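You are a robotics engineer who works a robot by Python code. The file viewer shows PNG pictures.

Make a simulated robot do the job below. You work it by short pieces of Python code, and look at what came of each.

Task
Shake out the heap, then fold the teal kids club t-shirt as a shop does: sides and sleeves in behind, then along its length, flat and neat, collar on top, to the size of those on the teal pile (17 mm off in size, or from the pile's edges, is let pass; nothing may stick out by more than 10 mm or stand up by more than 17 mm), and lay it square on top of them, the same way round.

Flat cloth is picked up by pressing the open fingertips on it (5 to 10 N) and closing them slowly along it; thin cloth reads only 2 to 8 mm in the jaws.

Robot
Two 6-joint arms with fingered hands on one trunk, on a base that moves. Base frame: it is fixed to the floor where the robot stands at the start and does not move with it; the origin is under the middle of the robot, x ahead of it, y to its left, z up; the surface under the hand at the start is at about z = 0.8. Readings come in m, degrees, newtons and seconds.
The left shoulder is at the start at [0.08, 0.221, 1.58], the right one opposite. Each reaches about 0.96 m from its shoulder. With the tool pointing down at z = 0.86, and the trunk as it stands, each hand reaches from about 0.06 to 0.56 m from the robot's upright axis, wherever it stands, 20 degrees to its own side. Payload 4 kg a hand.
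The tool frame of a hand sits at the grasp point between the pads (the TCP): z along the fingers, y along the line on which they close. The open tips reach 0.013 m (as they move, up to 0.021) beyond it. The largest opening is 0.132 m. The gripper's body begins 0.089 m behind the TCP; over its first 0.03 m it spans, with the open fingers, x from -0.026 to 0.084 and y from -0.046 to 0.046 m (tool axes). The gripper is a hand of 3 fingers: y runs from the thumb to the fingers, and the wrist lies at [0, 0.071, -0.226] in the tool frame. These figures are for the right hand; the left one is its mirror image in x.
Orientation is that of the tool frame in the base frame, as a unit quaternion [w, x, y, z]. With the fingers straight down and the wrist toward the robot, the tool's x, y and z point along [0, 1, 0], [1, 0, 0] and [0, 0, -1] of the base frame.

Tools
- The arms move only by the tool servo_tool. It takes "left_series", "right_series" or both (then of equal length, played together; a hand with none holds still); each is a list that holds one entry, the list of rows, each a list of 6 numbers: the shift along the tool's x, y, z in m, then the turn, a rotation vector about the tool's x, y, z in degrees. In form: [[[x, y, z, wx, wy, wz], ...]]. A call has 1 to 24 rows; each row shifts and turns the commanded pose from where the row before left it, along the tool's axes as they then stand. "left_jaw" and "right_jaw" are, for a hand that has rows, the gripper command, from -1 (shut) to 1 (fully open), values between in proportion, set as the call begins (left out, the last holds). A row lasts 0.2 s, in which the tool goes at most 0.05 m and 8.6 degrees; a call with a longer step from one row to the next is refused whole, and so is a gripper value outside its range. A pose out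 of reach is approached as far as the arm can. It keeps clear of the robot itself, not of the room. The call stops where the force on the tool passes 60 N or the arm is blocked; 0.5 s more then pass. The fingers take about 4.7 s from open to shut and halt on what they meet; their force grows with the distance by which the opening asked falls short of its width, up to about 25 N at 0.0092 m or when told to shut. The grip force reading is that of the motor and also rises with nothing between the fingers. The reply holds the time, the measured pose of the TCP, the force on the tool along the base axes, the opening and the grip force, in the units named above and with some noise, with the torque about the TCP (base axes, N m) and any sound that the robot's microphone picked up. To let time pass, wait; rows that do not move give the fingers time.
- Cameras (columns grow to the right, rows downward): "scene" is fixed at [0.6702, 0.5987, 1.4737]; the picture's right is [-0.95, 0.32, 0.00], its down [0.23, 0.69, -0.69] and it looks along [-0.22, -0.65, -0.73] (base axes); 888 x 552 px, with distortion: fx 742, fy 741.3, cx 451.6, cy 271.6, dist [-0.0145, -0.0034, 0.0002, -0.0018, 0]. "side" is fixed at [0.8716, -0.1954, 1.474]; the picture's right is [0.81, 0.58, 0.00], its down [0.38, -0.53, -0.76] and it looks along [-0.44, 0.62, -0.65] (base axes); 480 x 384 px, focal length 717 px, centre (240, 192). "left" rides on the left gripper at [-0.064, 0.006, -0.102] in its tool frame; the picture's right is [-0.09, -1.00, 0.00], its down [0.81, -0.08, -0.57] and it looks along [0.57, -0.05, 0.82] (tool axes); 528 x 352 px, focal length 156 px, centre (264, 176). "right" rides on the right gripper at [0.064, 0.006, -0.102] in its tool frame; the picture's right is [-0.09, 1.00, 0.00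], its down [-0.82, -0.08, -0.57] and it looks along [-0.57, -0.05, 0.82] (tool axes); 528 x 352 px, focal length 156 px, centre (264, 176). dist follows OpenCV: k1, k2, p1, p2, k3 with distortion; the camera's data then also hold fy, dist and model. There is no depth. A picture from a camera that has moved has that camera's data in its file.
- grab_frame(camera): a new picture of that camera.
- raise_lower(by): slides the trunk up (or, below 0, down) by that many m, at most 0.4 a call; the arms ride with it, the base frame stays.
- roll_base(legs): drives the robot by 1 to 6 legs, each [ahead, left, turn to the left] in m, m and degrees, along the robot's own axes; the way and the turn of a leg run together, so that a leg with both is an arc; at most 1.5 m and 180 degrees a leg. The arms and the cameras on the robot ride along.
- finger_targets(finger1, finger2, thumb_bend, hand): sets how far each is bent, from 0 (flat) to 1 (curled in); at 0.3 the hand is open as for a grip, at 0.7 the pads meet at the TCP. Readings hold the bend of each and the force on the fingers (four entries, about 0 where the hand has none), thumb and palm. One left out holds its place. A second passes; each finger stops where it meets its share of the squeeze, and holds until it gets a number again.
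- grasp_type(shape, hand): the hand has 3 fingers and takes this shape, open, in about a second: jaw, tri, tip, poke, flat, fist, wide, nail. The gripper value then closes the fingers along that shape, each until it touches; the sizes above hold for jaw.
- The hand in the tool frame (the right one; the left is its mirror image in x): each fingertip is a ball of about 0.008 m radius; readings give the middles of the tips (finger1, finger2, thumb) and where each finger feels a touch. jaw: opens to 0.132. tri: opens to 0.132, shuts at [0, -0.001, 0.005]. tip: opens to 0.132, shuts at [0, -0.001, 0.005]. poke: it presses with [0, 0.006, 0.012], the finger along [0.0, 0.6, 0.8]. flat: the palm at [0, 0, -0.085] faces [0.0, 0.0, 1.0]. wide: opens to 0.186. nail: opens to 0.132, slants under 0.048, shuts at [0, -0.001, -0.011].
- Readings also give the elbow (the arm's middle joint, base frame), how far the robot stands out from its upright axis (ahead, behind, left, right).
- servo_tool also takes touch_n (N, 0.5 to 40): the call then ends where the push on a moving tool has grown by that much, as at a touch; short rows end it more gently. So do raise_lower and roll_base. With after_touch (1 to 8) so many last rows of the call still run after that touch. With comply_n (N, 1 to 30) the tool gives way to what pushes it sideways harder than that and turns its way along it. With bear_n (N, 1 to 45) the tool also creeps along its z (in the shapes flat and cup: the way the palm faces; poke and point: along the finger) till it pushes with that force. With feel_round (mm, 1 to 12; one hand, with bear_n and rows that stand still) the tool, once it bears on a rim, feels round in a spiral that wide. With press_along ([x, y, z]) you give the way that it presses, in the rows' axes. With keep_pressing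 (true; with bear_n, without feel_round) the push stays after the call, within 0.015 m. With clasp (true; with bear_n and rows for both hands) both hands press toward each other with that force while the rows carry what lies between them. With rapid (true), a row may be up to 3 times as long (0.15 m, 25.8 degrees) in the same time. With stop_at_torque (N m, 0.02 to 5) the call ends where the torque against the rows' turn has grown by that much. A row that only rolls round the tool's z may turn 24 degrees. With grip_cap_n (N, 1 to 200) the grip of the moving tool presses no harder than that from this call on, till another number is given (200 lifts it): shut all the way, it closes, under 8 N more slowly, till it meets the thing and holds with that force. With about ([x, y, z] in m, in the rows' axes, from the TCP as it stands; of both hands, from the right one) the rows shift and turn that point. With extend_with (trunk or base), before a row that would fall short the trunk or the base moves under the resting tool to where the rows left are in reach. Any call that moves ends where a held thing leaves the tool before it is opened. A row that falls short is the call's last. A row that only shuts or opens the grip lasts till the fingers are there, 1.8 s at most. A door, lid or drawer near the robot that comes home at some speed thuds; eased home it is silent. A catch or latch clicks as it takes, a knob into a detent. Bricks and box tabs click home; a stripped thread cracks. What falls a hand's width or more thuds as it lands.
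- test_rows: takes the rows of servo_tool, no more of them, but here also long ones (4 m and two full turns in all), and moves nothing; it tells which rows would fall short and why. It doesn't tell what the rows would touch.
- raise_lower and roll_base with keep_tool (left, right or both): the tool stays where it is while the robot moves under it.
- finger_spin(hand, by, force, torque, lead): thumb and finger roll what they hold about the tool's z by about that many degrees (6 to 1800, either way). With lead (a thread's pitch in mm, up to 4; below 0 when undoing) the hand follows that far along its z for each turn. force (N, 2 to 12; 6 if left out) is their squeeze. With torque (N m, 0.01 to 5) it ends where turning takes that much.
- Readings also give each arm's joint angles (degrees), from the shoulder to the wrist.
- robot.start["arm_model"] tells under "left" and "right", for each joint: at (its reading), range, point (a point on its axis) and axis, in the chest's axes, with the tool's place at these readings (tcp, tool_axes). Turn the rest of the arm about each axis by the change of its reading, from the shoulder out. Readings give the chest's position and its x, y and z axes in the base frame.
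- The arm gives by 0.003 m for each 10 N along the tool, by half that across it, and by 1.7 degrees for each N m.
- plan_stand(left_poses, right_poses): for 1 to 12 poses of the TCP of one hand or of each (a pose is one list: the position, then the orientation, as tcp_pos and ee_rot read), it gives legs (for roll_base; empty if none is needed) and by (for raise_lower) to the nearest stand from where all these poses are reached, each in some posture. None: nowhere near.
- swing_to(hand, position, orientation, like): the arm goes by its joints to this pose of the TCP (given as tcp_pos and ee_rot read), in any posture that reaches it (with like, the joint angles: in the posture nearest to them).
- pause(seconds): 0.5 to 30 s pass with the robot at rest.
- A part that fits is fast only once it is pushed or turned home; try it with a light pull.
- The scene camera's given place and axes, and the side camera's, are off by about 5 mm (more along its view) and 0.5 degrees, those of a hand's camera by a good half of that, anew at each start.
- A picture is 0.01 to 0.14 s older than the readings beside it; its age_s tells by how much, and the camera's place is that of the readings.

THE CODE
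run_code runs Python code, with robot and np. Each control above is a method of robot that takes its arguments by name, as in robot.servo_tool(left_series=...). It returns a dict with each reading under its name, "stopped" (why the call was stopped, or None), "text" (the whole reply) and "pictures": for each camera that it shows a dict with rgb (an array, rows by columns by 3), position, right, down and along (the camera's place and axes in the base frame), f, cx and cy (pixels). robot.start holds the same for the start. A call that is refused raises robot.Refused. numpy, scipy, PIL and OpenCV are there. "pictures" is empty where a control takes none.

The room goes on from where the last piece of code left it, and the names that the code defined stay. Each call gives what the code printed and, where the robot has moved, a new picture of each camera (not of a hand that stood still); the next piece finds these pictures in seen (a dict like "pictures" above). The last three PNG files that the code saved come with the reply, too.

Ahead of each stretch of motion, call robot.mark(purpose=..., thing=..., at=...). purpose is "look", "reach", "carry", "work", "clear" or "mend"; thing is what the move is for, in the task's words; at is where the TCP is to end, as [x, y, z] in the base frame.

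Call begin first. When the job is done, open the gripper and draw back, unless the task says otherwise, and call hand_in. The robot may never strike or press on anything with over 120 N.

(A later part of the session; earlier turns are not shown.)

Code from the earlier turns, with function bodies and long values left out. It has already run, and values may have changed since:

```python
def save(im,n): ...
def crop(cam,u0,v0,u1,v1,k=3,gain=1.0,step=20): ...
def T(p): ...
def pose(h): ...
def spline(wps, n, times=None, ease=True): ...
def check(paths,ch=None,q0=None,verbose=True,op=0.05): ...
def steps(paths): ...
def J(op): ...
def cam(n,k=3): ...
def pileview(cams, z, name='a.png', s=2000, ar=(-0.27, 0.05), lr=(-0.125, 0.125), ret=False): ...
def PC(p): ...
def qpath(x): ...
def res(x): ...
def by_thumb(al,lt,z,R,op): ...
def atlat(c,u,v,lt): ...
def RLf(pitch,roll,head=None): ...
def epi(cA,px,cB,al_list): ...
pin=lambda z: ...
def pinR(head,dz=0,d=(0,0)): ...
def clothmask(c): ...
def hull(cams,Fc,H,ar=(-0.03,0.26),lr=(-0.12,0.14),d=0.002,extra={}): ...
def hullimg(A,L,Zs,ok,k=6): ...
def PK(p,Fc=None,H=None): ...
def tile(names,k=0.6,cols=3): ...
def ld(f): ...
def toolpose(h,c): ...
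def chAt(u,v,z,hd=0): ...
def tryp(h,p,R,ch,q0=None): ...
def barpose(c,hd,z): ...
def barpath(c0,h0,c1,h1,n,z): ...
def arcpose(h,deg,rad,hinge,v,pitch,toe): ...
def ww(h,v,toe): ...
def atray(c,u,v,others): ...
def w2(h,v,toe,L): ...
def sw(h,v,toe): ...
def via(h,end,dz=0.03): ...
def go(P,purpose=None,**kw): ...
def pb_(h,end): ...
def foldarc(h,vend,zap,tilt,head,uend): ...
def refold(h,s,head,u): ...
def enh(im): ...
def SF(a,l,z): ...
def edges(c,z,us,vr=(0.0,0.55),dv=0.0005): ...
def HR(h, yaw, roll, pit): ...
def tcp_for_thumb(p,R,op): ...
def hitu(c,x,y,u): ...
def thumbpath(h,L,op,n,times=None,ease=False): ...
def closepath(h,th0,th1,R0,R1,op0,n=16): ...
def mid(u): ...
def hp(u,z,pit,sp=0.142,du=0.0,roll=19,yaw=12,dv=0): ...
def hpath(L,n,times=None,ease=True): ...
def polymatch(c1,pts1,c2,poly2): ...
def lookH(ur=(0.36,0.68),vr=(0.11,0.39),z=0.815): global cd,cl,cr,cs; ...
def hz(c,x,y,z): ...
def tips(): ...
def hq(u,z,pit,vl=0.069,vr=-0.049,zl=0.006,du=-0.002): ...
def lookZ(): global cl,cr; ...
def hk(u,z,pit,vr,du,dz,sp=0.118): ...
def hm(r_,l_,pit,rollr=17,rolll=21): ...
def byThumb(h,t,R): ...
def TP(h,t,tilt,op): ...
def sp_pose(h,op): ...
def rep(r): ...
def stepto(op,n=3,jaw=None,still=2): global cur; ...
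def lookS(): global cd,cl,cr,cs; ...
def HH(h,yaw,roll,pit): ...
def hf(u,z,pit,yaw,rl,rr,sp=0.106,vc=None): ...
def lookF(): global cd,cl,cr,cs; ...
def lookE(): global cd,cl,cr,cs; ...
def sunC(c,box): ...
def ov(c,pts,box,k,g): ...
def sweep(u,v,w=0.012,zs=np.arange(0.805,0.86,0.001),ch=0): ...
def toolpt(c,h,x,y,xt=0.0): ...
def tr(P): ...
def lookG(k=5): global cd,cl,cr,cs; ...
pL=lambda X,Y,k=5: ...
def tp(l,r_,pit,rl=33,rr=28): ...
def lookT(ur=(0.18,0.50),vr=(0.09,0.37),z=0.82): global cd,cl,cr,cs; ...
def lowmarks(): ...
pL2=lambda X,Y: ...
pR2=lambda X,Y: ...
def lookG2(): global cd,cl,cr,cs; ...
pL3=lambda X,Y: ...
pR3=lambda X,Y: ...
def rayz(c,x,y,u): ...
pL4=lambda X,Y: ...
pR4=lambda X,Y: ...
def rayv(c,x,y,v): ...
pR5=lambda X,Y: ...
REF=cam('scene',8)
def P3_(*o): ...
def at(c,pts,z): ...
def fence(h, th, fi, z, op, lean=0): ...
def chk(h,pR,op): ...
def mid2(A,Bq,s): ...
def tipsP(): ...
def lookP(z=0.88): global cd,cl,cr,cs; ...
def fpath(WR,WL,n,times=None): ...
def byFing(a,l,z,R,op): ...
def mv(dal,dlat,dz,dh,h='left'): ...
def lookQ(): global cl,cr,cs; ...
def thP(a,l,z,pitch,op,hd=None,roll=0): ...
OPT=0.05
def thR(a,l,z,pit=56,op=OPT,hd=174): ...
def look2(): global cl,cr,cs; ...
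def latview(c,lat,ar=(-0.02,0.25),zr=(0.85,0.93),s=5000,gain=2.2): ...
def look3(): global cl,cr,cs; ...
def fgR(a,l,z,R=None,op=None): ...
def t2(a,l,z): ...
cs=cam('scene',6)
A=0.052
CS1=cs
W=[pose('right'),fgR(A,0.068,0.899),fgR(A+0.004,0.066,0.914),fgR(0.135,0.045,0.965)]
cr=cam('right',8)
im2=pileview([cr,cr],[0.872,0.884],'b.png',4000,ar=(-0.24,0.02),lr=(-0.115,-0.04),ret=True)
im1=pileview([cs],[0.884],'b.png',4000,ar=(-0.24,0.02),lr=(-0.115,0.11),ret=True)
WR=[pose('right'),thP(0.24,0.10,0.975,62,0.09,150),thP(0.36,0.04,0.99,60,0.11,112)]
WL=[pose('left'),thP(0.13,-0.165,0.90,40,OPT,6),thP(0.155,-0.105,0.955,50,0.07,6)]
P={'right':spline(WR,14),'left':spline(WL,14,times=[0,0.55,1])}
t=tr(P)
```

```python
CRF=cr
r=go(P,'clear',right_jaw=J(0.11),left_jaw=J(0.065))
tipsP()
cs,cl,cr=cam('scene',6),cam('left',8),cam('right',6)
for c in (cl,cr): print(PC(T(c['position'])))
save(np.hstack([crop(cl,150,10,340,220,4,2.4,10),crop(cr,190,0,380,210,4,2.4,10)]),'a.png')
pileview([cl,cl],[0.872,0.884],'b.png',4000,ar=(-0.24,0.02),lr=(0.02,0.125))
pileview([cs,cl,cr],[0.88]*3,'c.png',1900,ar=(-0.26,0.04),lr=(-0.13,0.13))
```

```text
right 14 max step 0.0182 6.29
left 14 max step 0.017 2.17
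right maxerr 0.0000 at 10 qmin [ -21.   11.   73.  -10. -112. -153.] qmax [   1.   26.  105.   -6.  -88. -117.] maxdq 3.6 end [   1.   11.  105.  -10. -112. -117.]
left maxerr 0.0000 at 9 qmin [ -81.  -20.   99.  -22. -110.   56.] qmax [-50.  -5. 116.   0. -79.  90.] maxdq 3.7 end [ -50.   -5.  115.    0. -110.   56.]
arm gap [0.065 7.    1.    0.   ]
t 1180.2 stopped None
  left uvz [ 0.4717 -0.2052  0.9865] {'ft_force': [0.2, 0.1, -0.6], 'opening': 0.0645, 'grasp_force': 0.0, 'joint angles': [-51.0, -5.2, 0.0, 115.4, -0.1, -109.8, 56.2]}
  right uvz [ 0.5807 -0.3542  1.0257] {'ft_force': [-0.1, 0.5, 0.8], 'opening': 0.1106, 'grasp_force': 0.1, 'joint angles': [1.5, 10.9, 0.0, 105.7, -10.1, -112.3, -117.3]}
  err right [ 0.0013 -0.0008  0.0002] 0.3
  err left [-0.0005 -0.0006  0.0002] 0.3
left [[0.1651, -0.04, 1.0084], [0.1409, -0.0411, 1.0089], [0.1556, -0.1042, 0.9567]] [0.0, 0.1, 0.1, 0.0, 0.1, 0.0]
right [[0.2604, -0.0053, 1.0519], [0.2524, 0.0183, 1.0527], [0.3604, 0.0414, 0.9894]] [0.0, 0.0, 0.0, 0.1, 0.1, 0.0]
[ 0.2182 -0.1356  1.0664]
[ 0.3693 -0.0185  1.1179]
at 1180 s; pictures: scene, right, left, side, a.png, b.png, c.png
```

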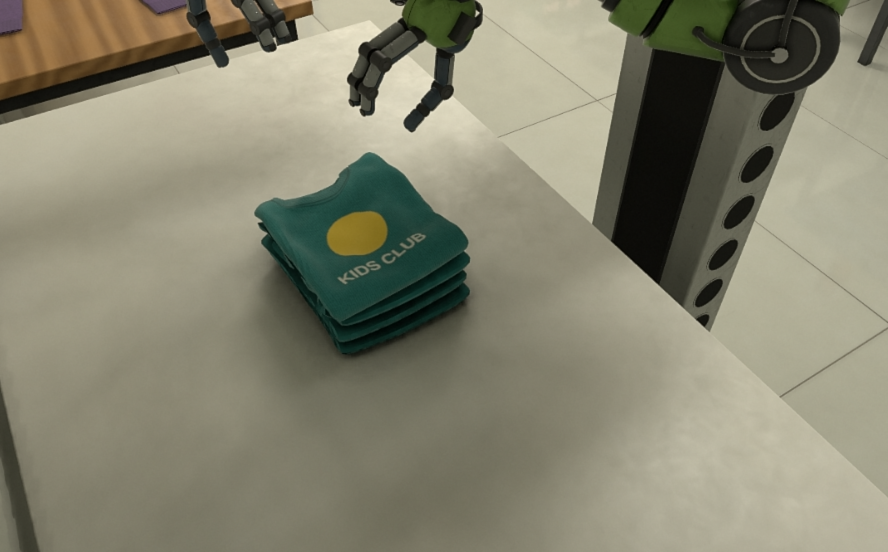

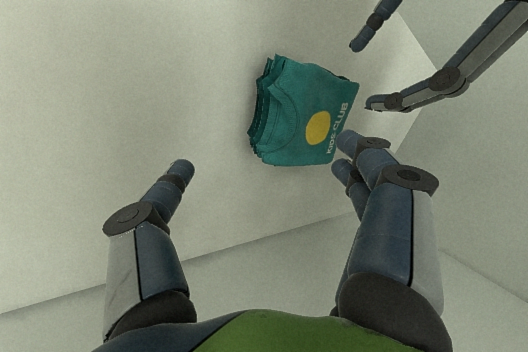

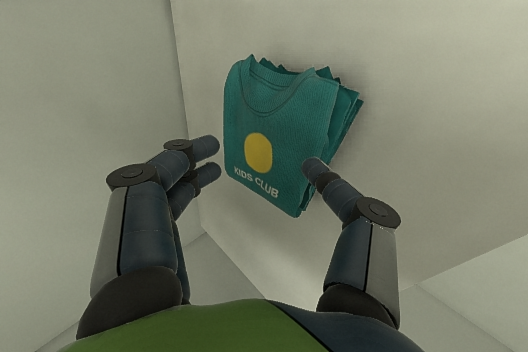

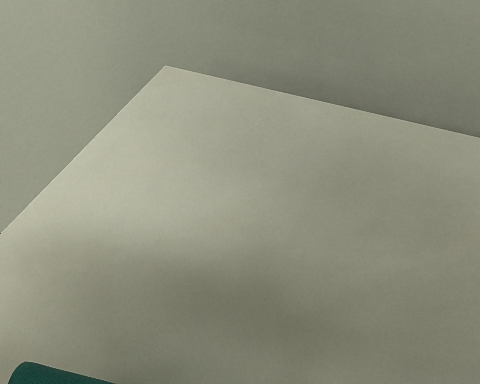

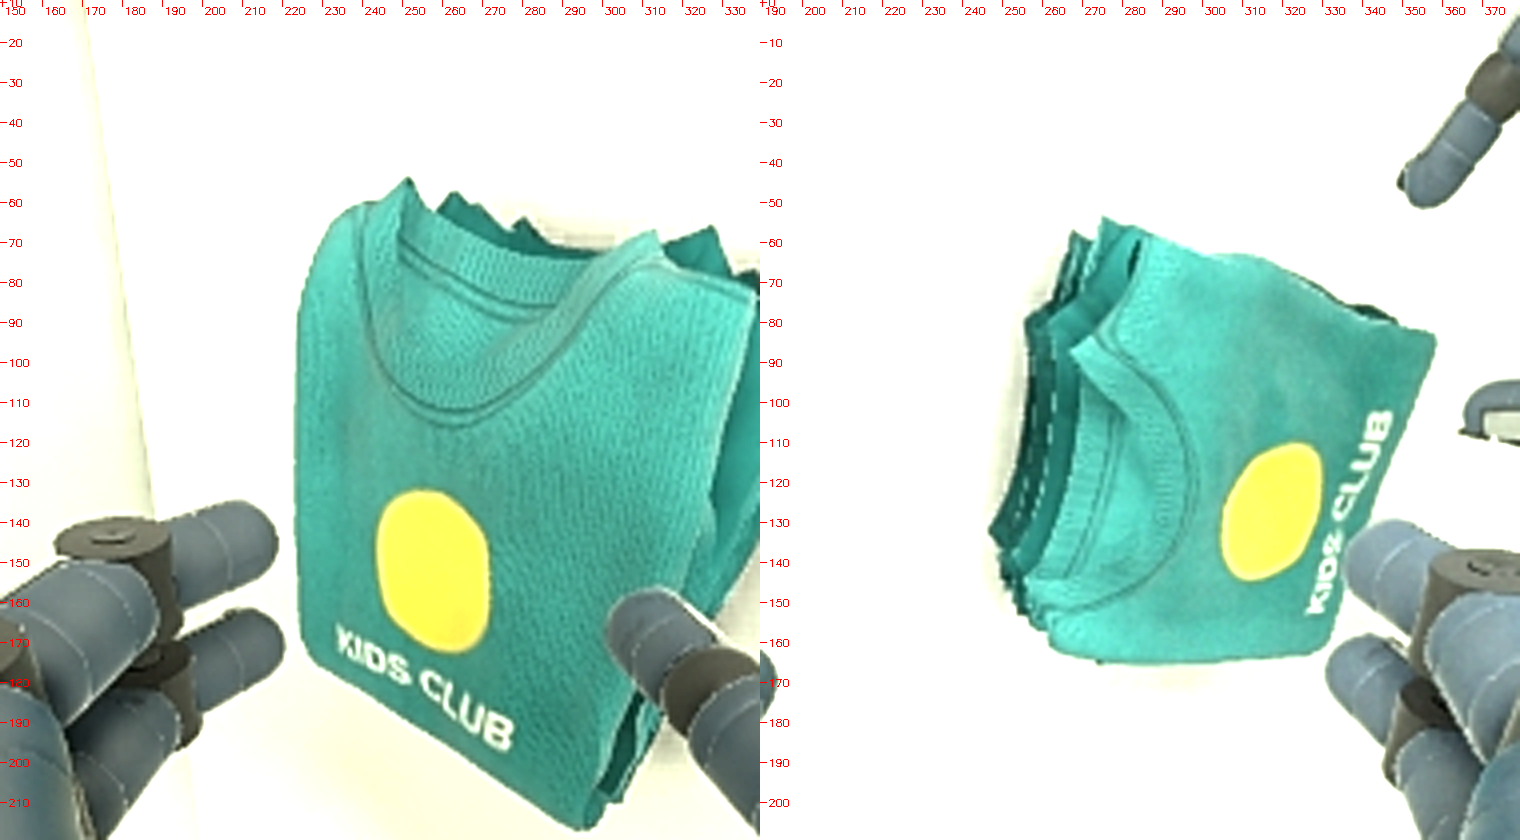

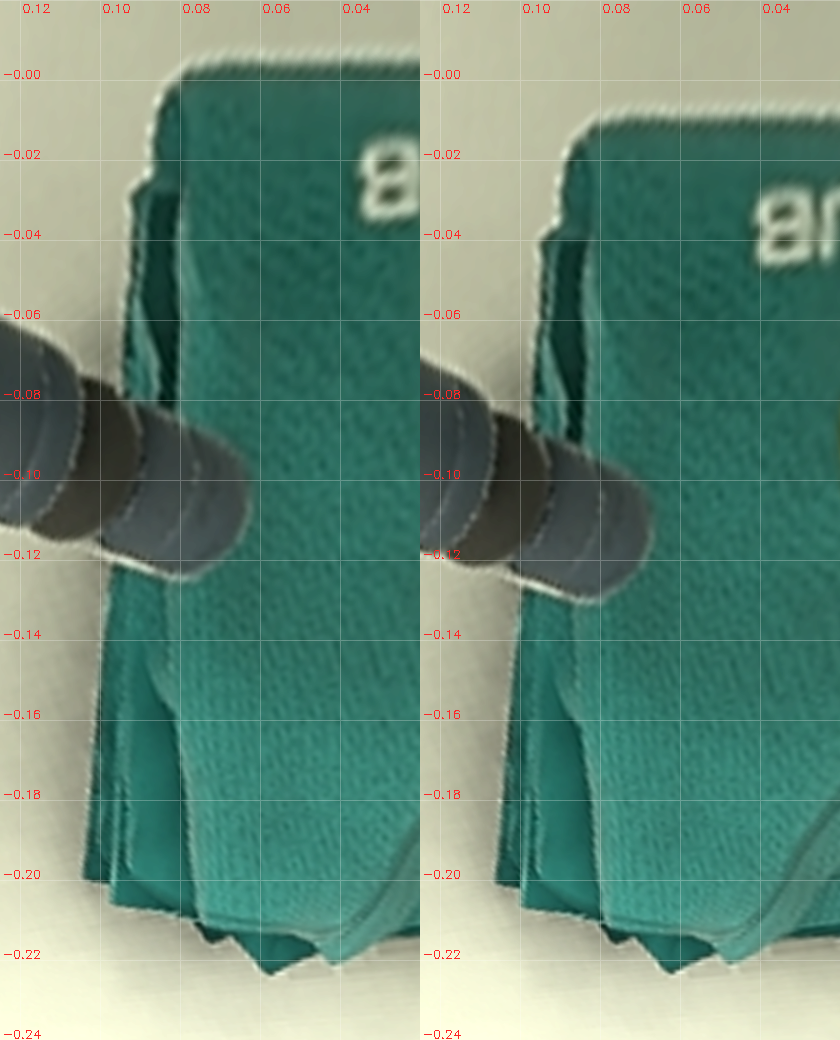

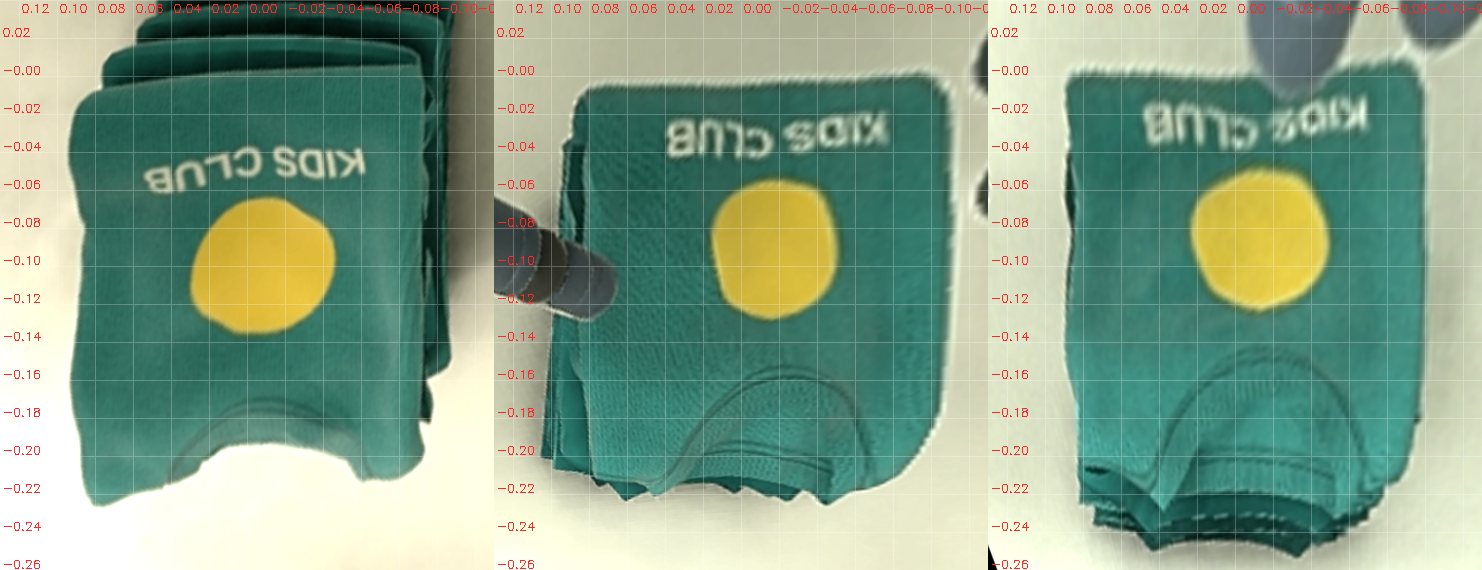

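```python
cr=cam('right',12); cl=cam('left',12); cs=cam('scene',8)
pileview([cr],[0.876],'a.png',4200,ar=(-0.25,0.02),lr=(-0.12,0.12))
im1=pileview([cl],[0.873],'b.png',8000,ar=(-0.13,0.0),lr=(0.06,0.11),ret=True)
im2=pileview([CRF],[0.876],'b.png',8000,ar=(-0.23,-0.10),lr=(-0.11,-0.06),ret=True)
im3=pileview([CRF],[0.874],'b.png',8000,ar=(-0.12,0.01),lr=(-0.11,-0.06),ret=True)
h=min(i.shape[0] for i in (im1,im2,im3)); save(np.hstack([i[:h] for i in (im1,im2,im3)]),'b.png')
save(np.hstack([crop(REF,240,140,490,365,3,1.7,10),crop(cs,240,140,490,365,3,1.7,10)]),'c.png')
```

```text
at 1180 s; pictures: a.png, b.png, c.png
```

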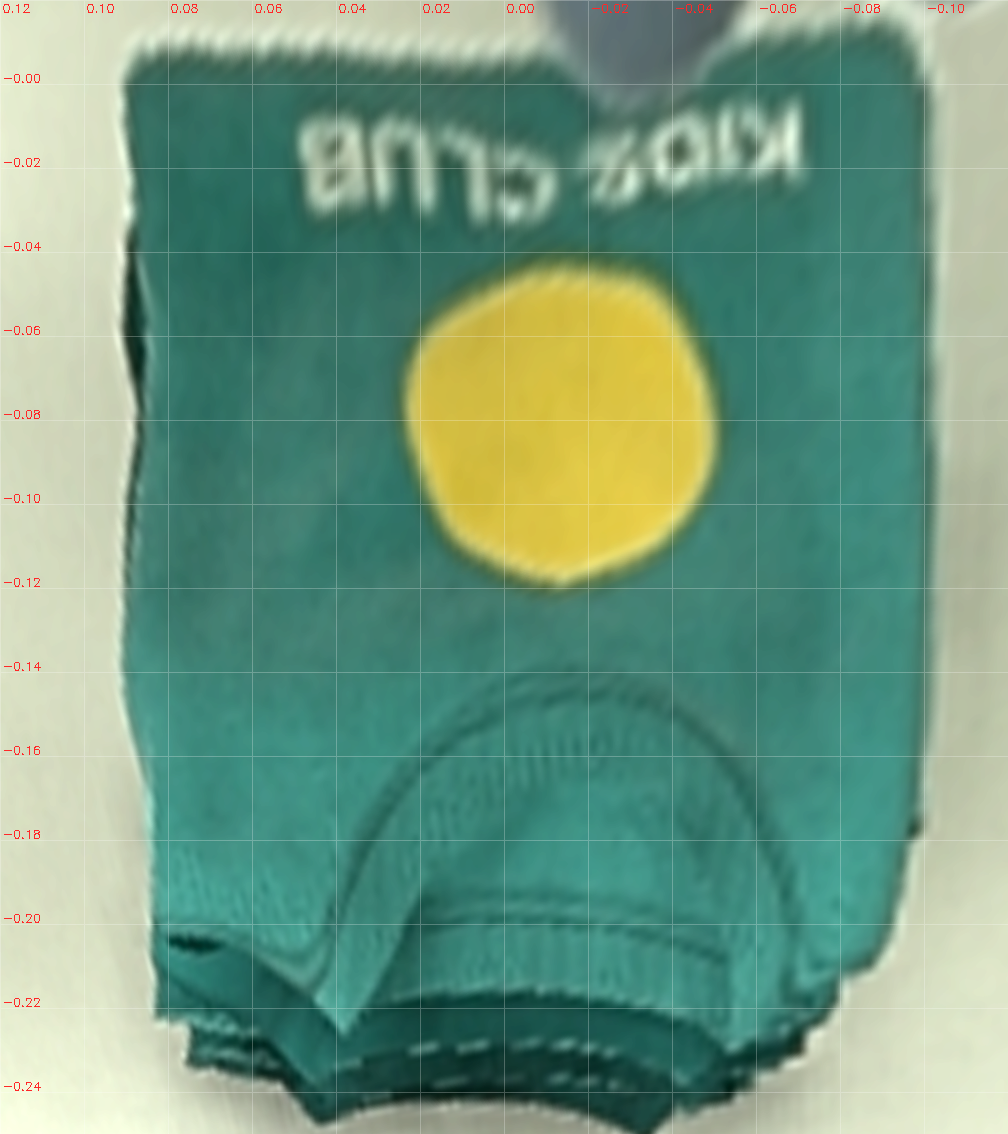

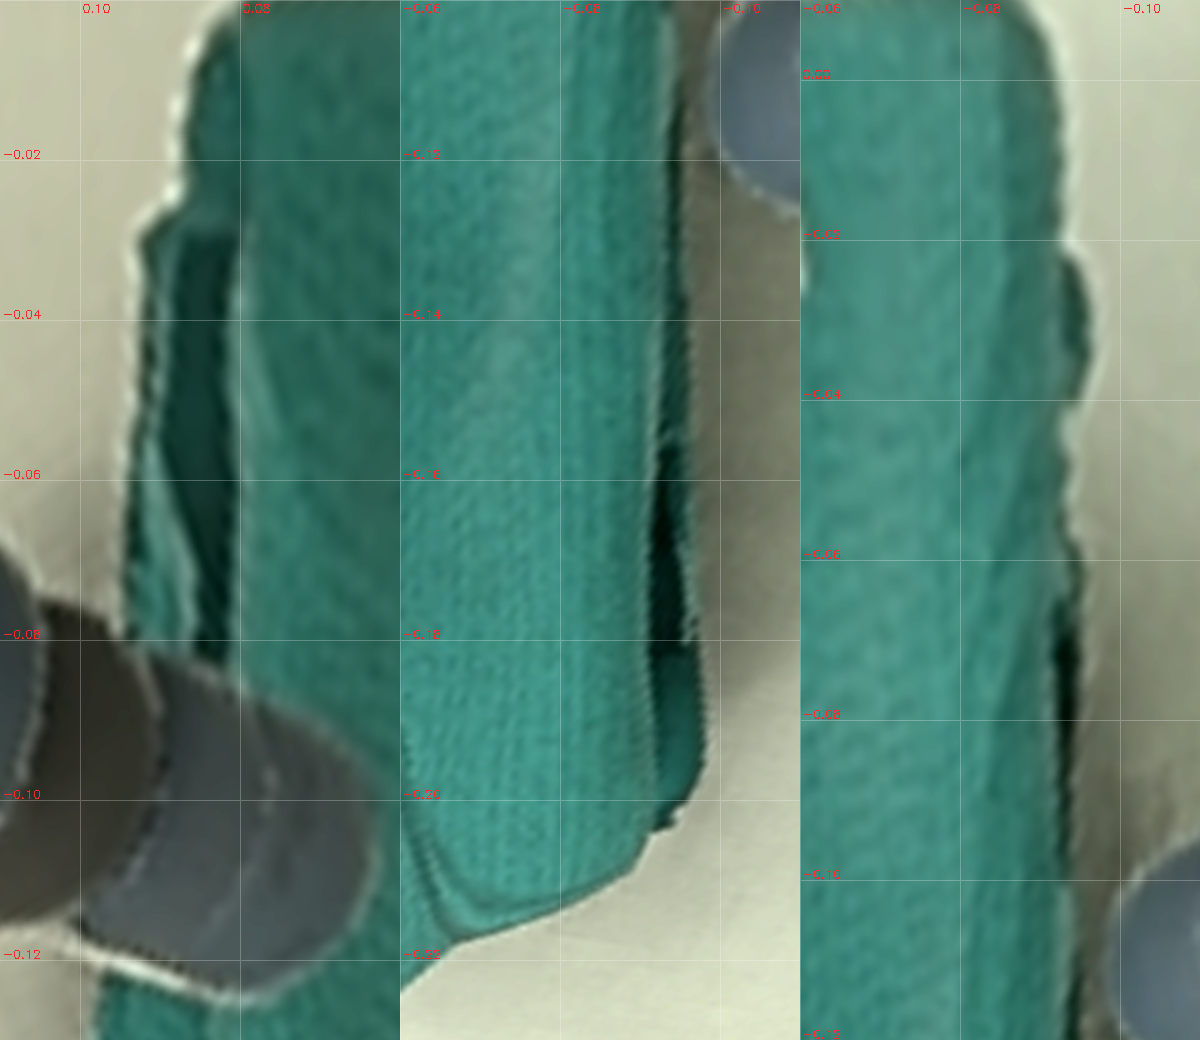

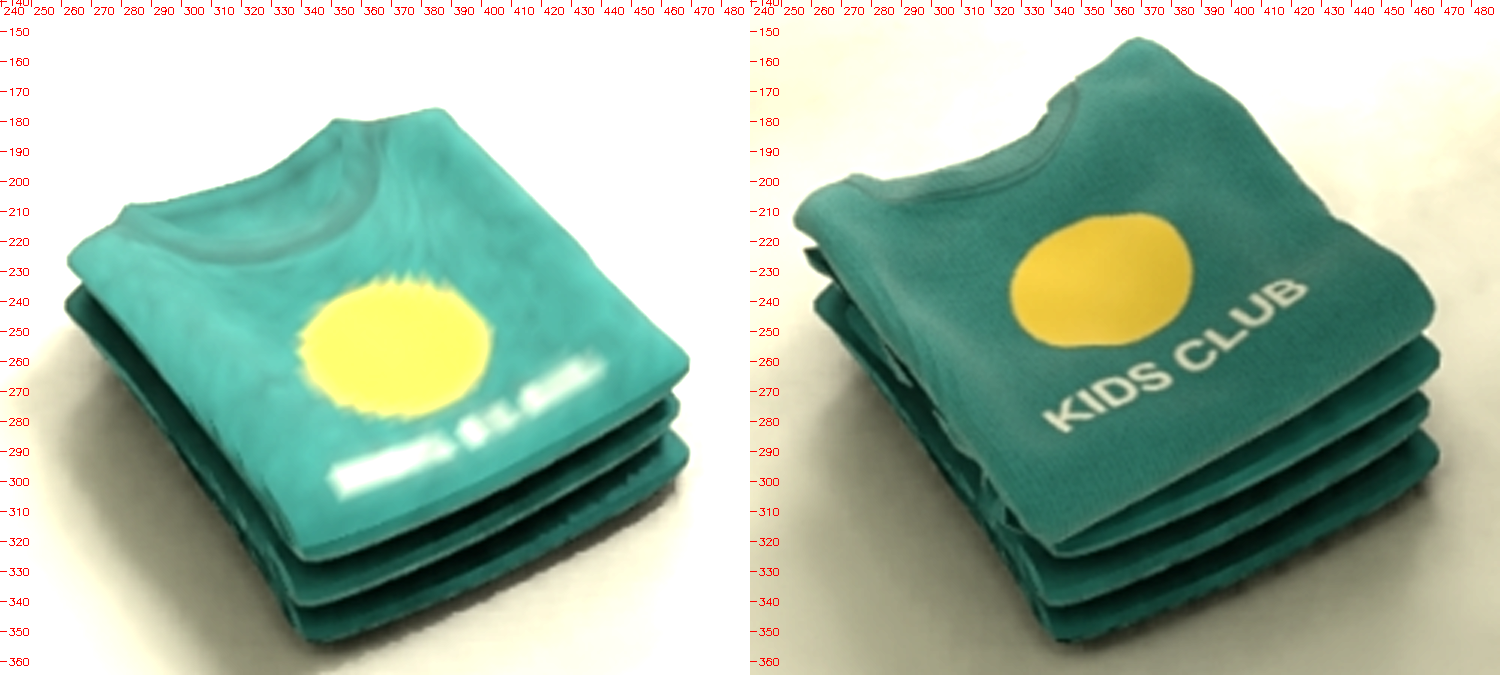

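```python
OL=0.065; A=0.054
def tL(a,l,z,pit=52): return thP(a,l,z,pit,OL,5)
W=[pose('left'),tL(0.095,-0.116,0.915),tL(A+0.003,-0.110,0.876),tL(A,-0.101,0.8715),tL(A,-0.094,0.8765),tL(A,-0.086,0.8795),tL(A,-0.077,0.8795)]
P={'left':spline(W,18,times=[0,4,8,10.5,13,15.3,18])}
r=go(P,'work')
tipsP()
cs,cl=cam('scene',4),cam('left',4)
save(np.hstack([crop(cs,240,140,490,365,4,1.7,10),crop(cl,190,0,360,225,4,2.4,10)]),'a.png')
```

```text
left 18 max step 0.0198 0.58
left maxerr 0.0000 at 9 qmin [ -49.  -17.  110.    0. -109.   37.] qmax [-33.  -7. 116.   2. -97.  55.] maxdq 2.6 end [-33. -13. 110.   1. -98.  37.]
arm gap [0.098 0.    2.    1.   ]
t 1184.3 stopped None
  left uvz [ 0.4921 -0.1025  0.9088] {'ft_force': [-0.1, -1.0, -0.5], 'opening': 0.0646, 'grasp_force': 0.0, 'joint angles': [-33.2, -14.0, 0.0, 111.0, 1.3, -98.4, 37.8]}
  right uvz [ 0.5799 -0.3539  1.0256] {'ft_force': [-0.4, 0.4, 0.1], 'opening': 0.1106, 'grasp_force': 0.1, 'joint angles': [1.5, 10.8, 0.0, 105.8, -9.9, -112.3, -117.4]}
  err left [-0.0006  0.0001  0.0006] 0.2
left [[0.0644, -0.0123, 0.9294], [0.0402, -0.013, 0.9298], [0.054, -0.0783, 0.8801]] [0.0, 0.0, 0.0, 0.1, 0.0, 0.1]
right [[0.2602, -0.0061, 1.052], [0.2522, 0.0174, 1.0528], [0.36, 0.0408, 0.9891]] [0.0, 0.0, 0.0, 0.0, 0.0, 0.0]
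at 1184 s; pictures: scene, left, side, a.png
```

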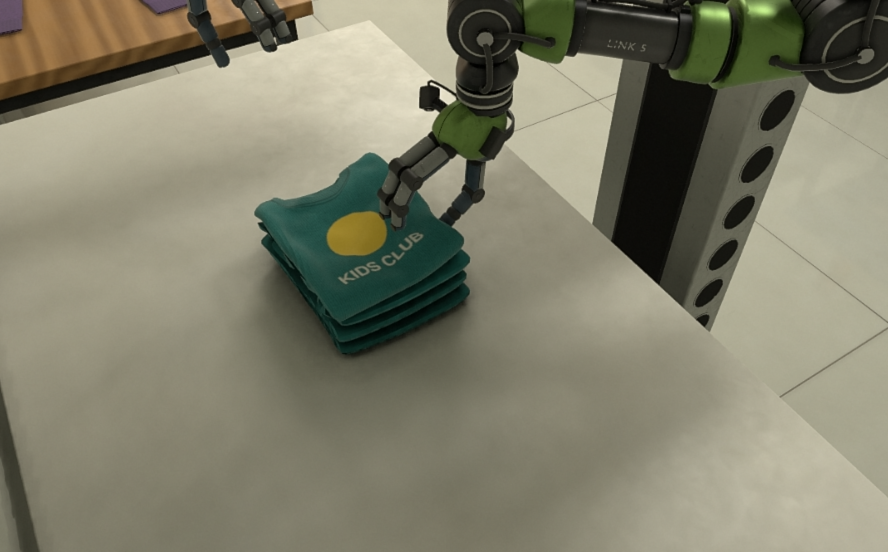

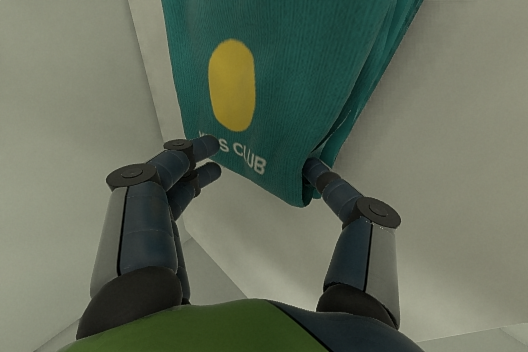

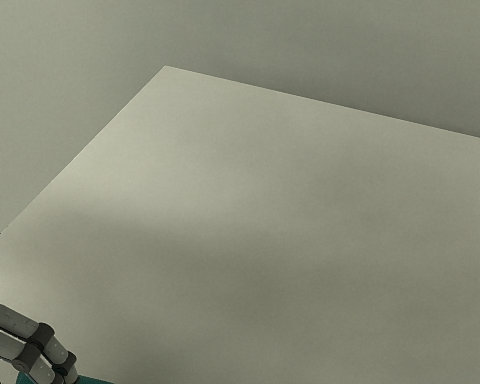

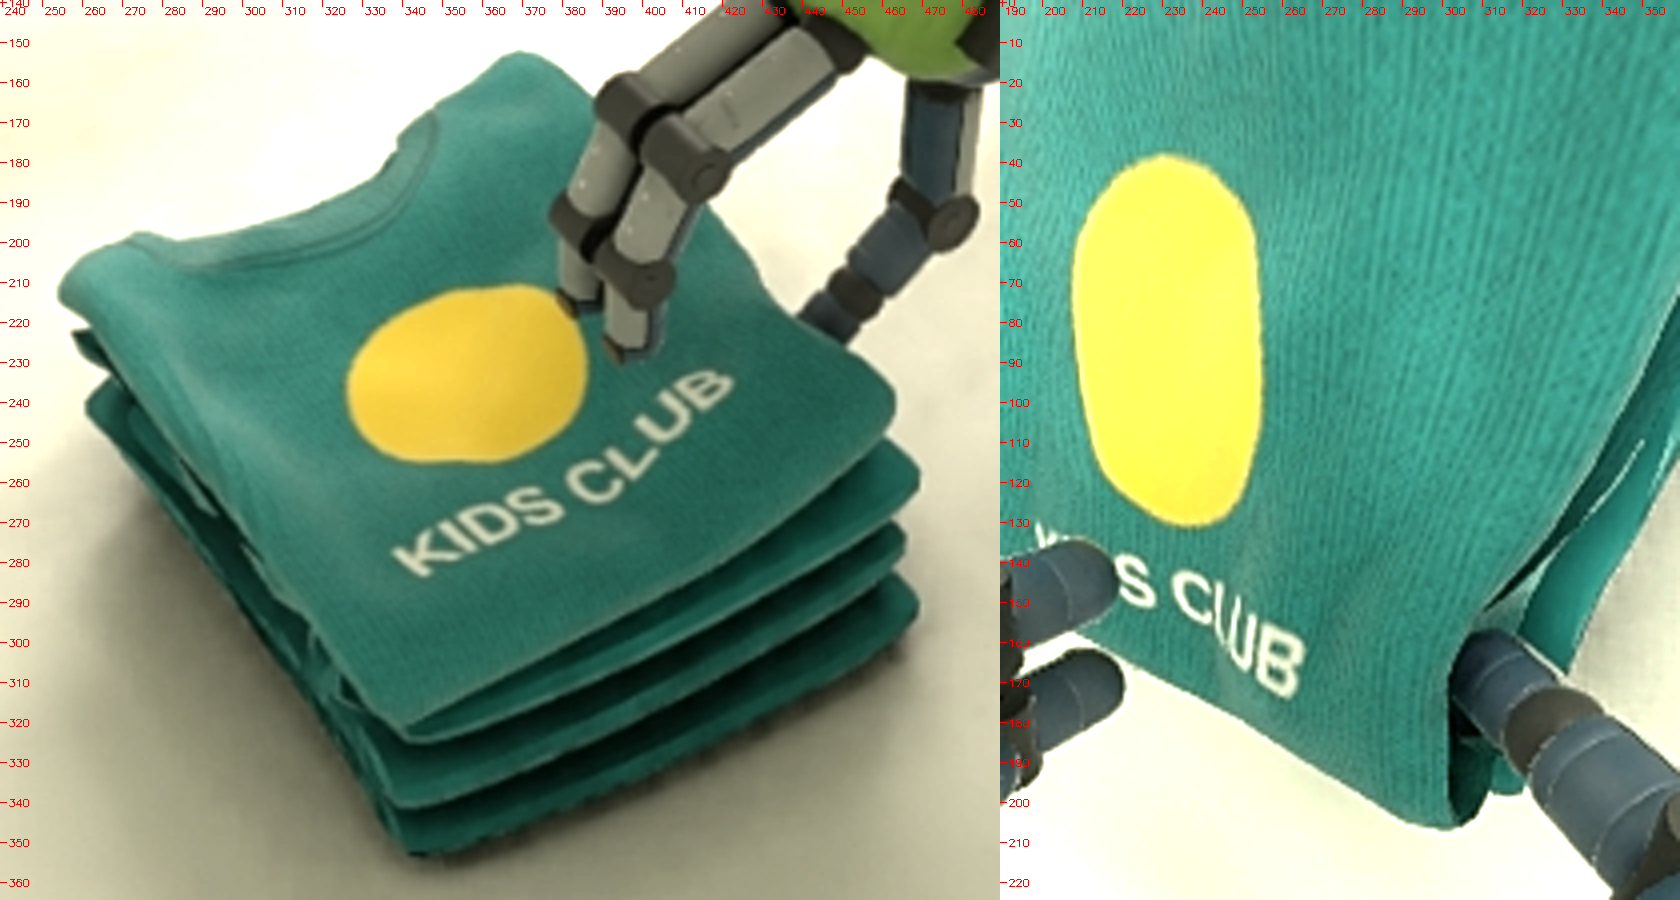

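```python
W=[pose('left'),tL(A,-0.085,0.882),tL(A,-0.098,0.8845),tL(A+0.008,-0.112,0.892),thP(0.155,-0.108,0.955,50,OL,6)]
P={'left':spline(W,13,times=[0,2.3,5,7,13])}
r=go(P,'clear')
tipsP()
cs,cl,cr=cam('scene',6),cam('left',10),cam('right',10)
for c in (cl,cr): print(PC(T(c['position'])))
save(np.hstack([crop(cs,240,140,490,365,4,1.7,10),crop(cl,205,20,375,245,4,2.4,10)]),'a.png')
pileview([cl,cl],[0.873,0.884],'b.png',4000,ar=(-0.24,0.02),lr=(0.02,0.125))
pileview([cr],[0.876],'c.png',4200,ar=(-0.25,0.02),lr=(-0.12,0.12))
```

```text
left 13 max step 0.0204 0.49
left maxerr 0.0000 at 2 qmin [ -51.  -17.  111.    0. -110.   37.] qmax [-33.  -5. 116.   1. -99.  56.] maxdq 2.7 end [ -51.   -5.  115.    0. -110.   56.]
arm gap [ 0.085 12.     2.     1.   ]
t 1187.3 stopped None
  left uvz [ 0.4674 -0.2056  0.9839] {'ft_force': [0.7, -0.3, -0.6], 'opening': 0.0646, 'grasp_force': 0.1, 'joint angles': [-51.8, -5.3, 0.0, 115.1, -0.5, -110.0, 56.9]}
  right uvz [ 0.5801 -0.3545  1.0254] {'ft_force': [-0.1, 0.5, 0.3], 'opening': 0.1106, 'grasp_force': 0.0, 'joint angles': [1.5, 10.8, 0.0, 105.8, -10.0, -112.3, -117.4]}
  err left [ 0.0001 -0.0006 -0.0008] 0.5
left [[0.1654, -0.0443, 1.0057], [0.1412, -0.0454, 1.0064], [0.1554, -0.1085, 0.9541]] [0.0, 0.0, 0.0, 0.1, 0.0, 0.0]
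right [[0.2608, -0.006, 1.0519], [0.2528, 0.0176, 1.0527], [0.3605, 0.0409, 0.9888]] [0.0, 0.0, 0.1, 0.0, 0.0, 0.0]
[ 0.219  -0.1397  1.0633]
[ 0.3698 -0.0191  1.1173]
at 1187 s; pictures: scene, left, side, a.png, b.png, c.png
```

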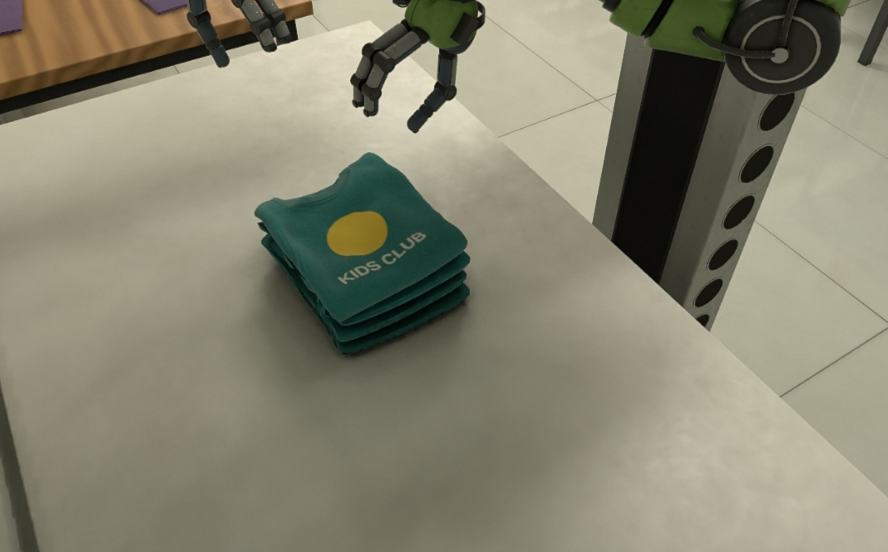

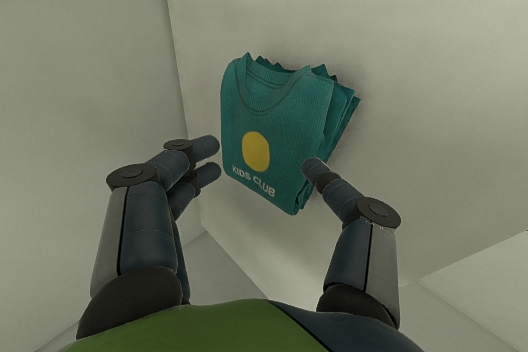

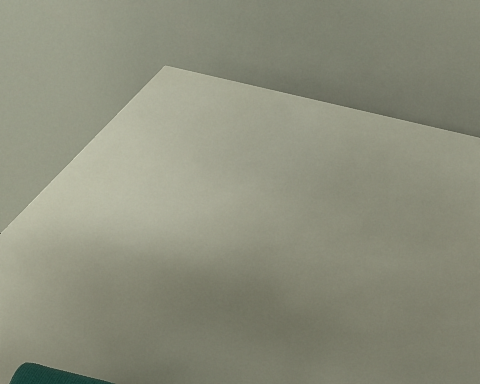

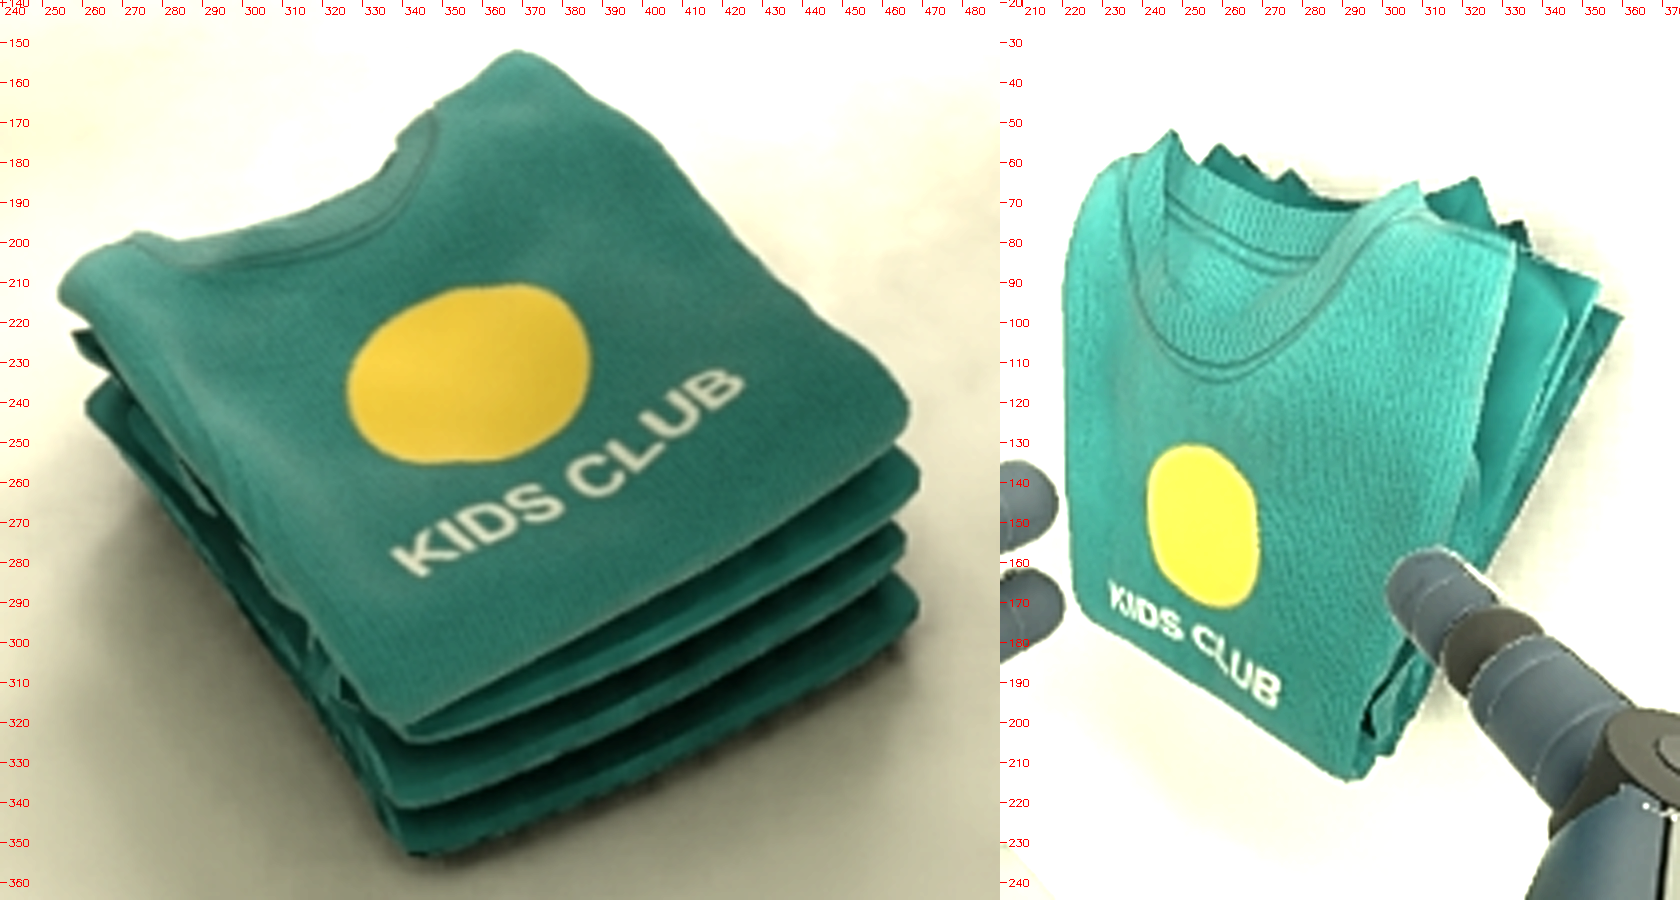

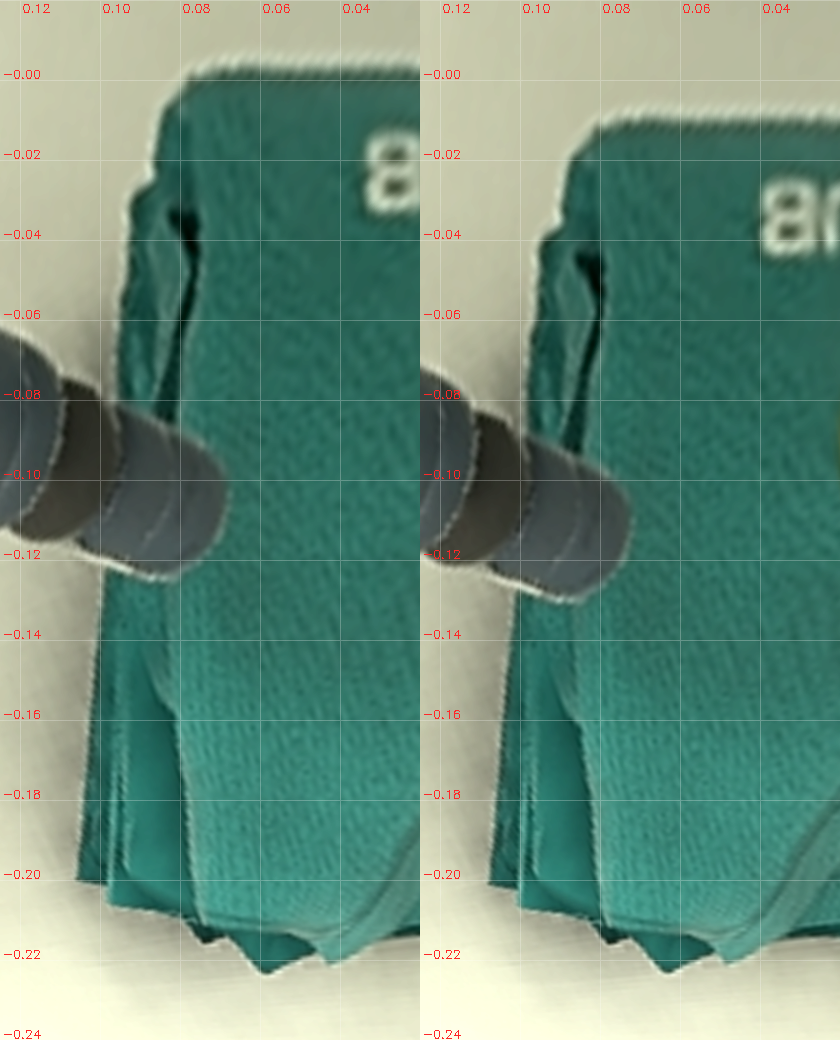

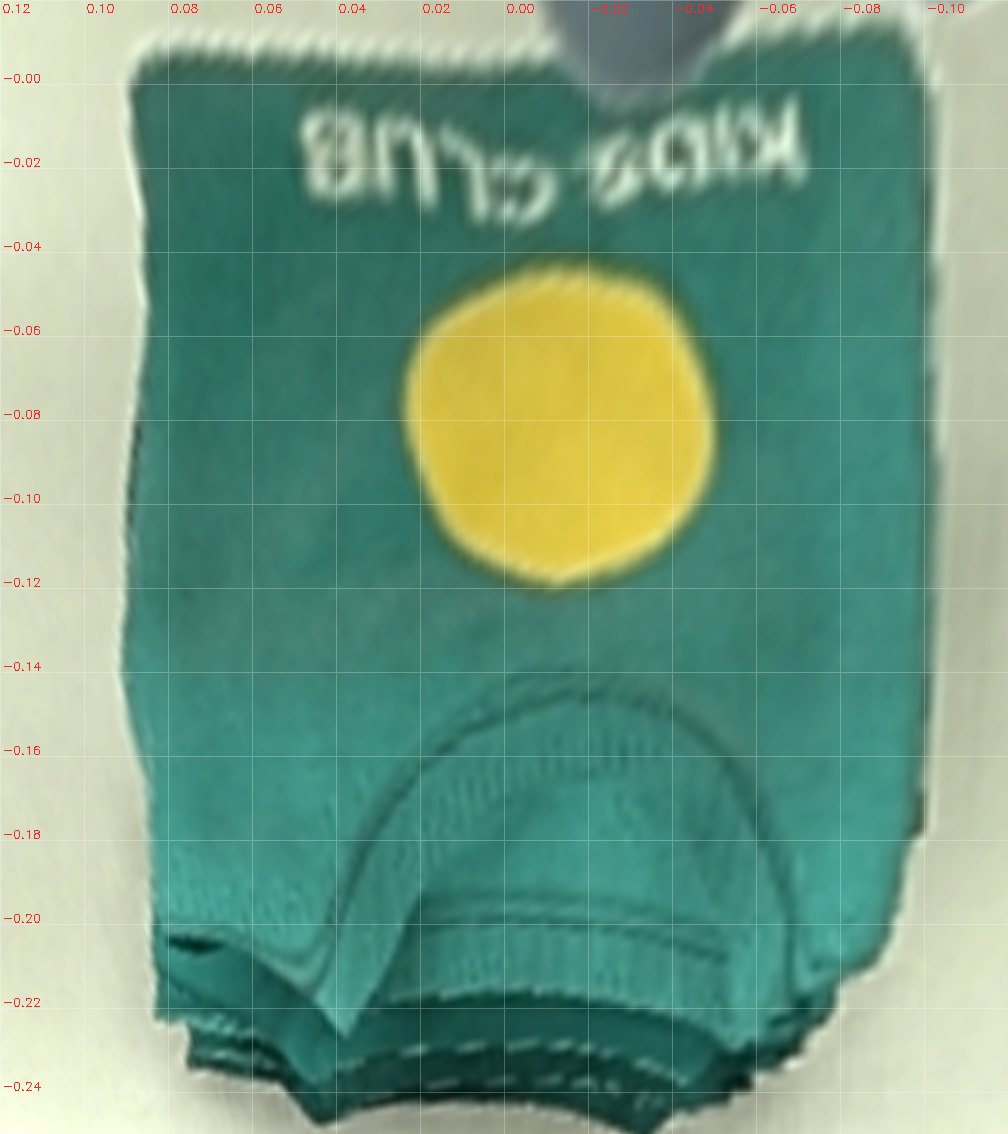

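```python
def blob(c,box):
    im=c['rgb'].astype(float); x0,y0,x1,y1=box; s=im[y0:y1,x0:x1]
    m=(s[...,0]>s[...,2]*1.6)&(s[...,0]>s[...,1]*0.9)&(s[...,0]>70); ys,xs=np.nonzero(m); return xs.mean()+x0,ys.mean()+y0
a=blob(cs,(320,200,395,262)); b=blob(cl,(235,120,280,178)); c_=blob(cr,(298,112,336,150))
print('sun',P3_((cs,*a),(cl,*b),(cr,*c_)))
print('B',P3_((cs,420.5,235),(cl,271.5,192.5)))
print('K',P3_((cs,342.5,278),(cl,233.5,168.5)))
print('near shoulder',P3_((cs,369,152.5),(cl,332.5,80)))
WL=[pose('left'),thP(0.06,-0.17,0.975,48,0.1,5),thP(-0.06,-0.19,0.98,46,0.132,5)]
WR=[pose('right'),thP(0.47,-0.03,0.985,56,0.132,96)]
P={'right':spline(WR,14),'left':spline(WL,14)}
steps(P); Q=check(P); print(tr(P))
```

```text
sun (array([0.0952, 0.0109, 0.8851]), [0.6, 0.8, 0.6])
B (array([ 0.0431, -0.0412,  0.8944]), [1.0, 0.7])
K (array([0.0378, 0.0607, 0.89  ]), [0.3, 0.1])
near shoulder (array([ 0.2129, -0.0768,  0.888 ]), [1.6, 2.4])
right 14 max step 0.011 1.61
left 14 max step 0.0215 0.41
right maxerr 0.0011 at 13 qmin [   2.    5.  105.  -10. -115. -118.] qmax [  20.   11.  112.   -6. -112. -117.] maxdq 1.8 end [  20.    5.  112.   -6. -115. -118.]
left maxerr 0.0000 at 2 qmin [ -51.  -38.  117.   -2. -112.   25.] qmax [ -22.   -7.  145.   -0. -104.   56.] maxdq 4.3 end [ -22.  -38.  145.   -2. -104.   25.]
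arm gap [0.092 0.    4.    1.   ]
[]
at 1187 s; pictures: scene, side
```

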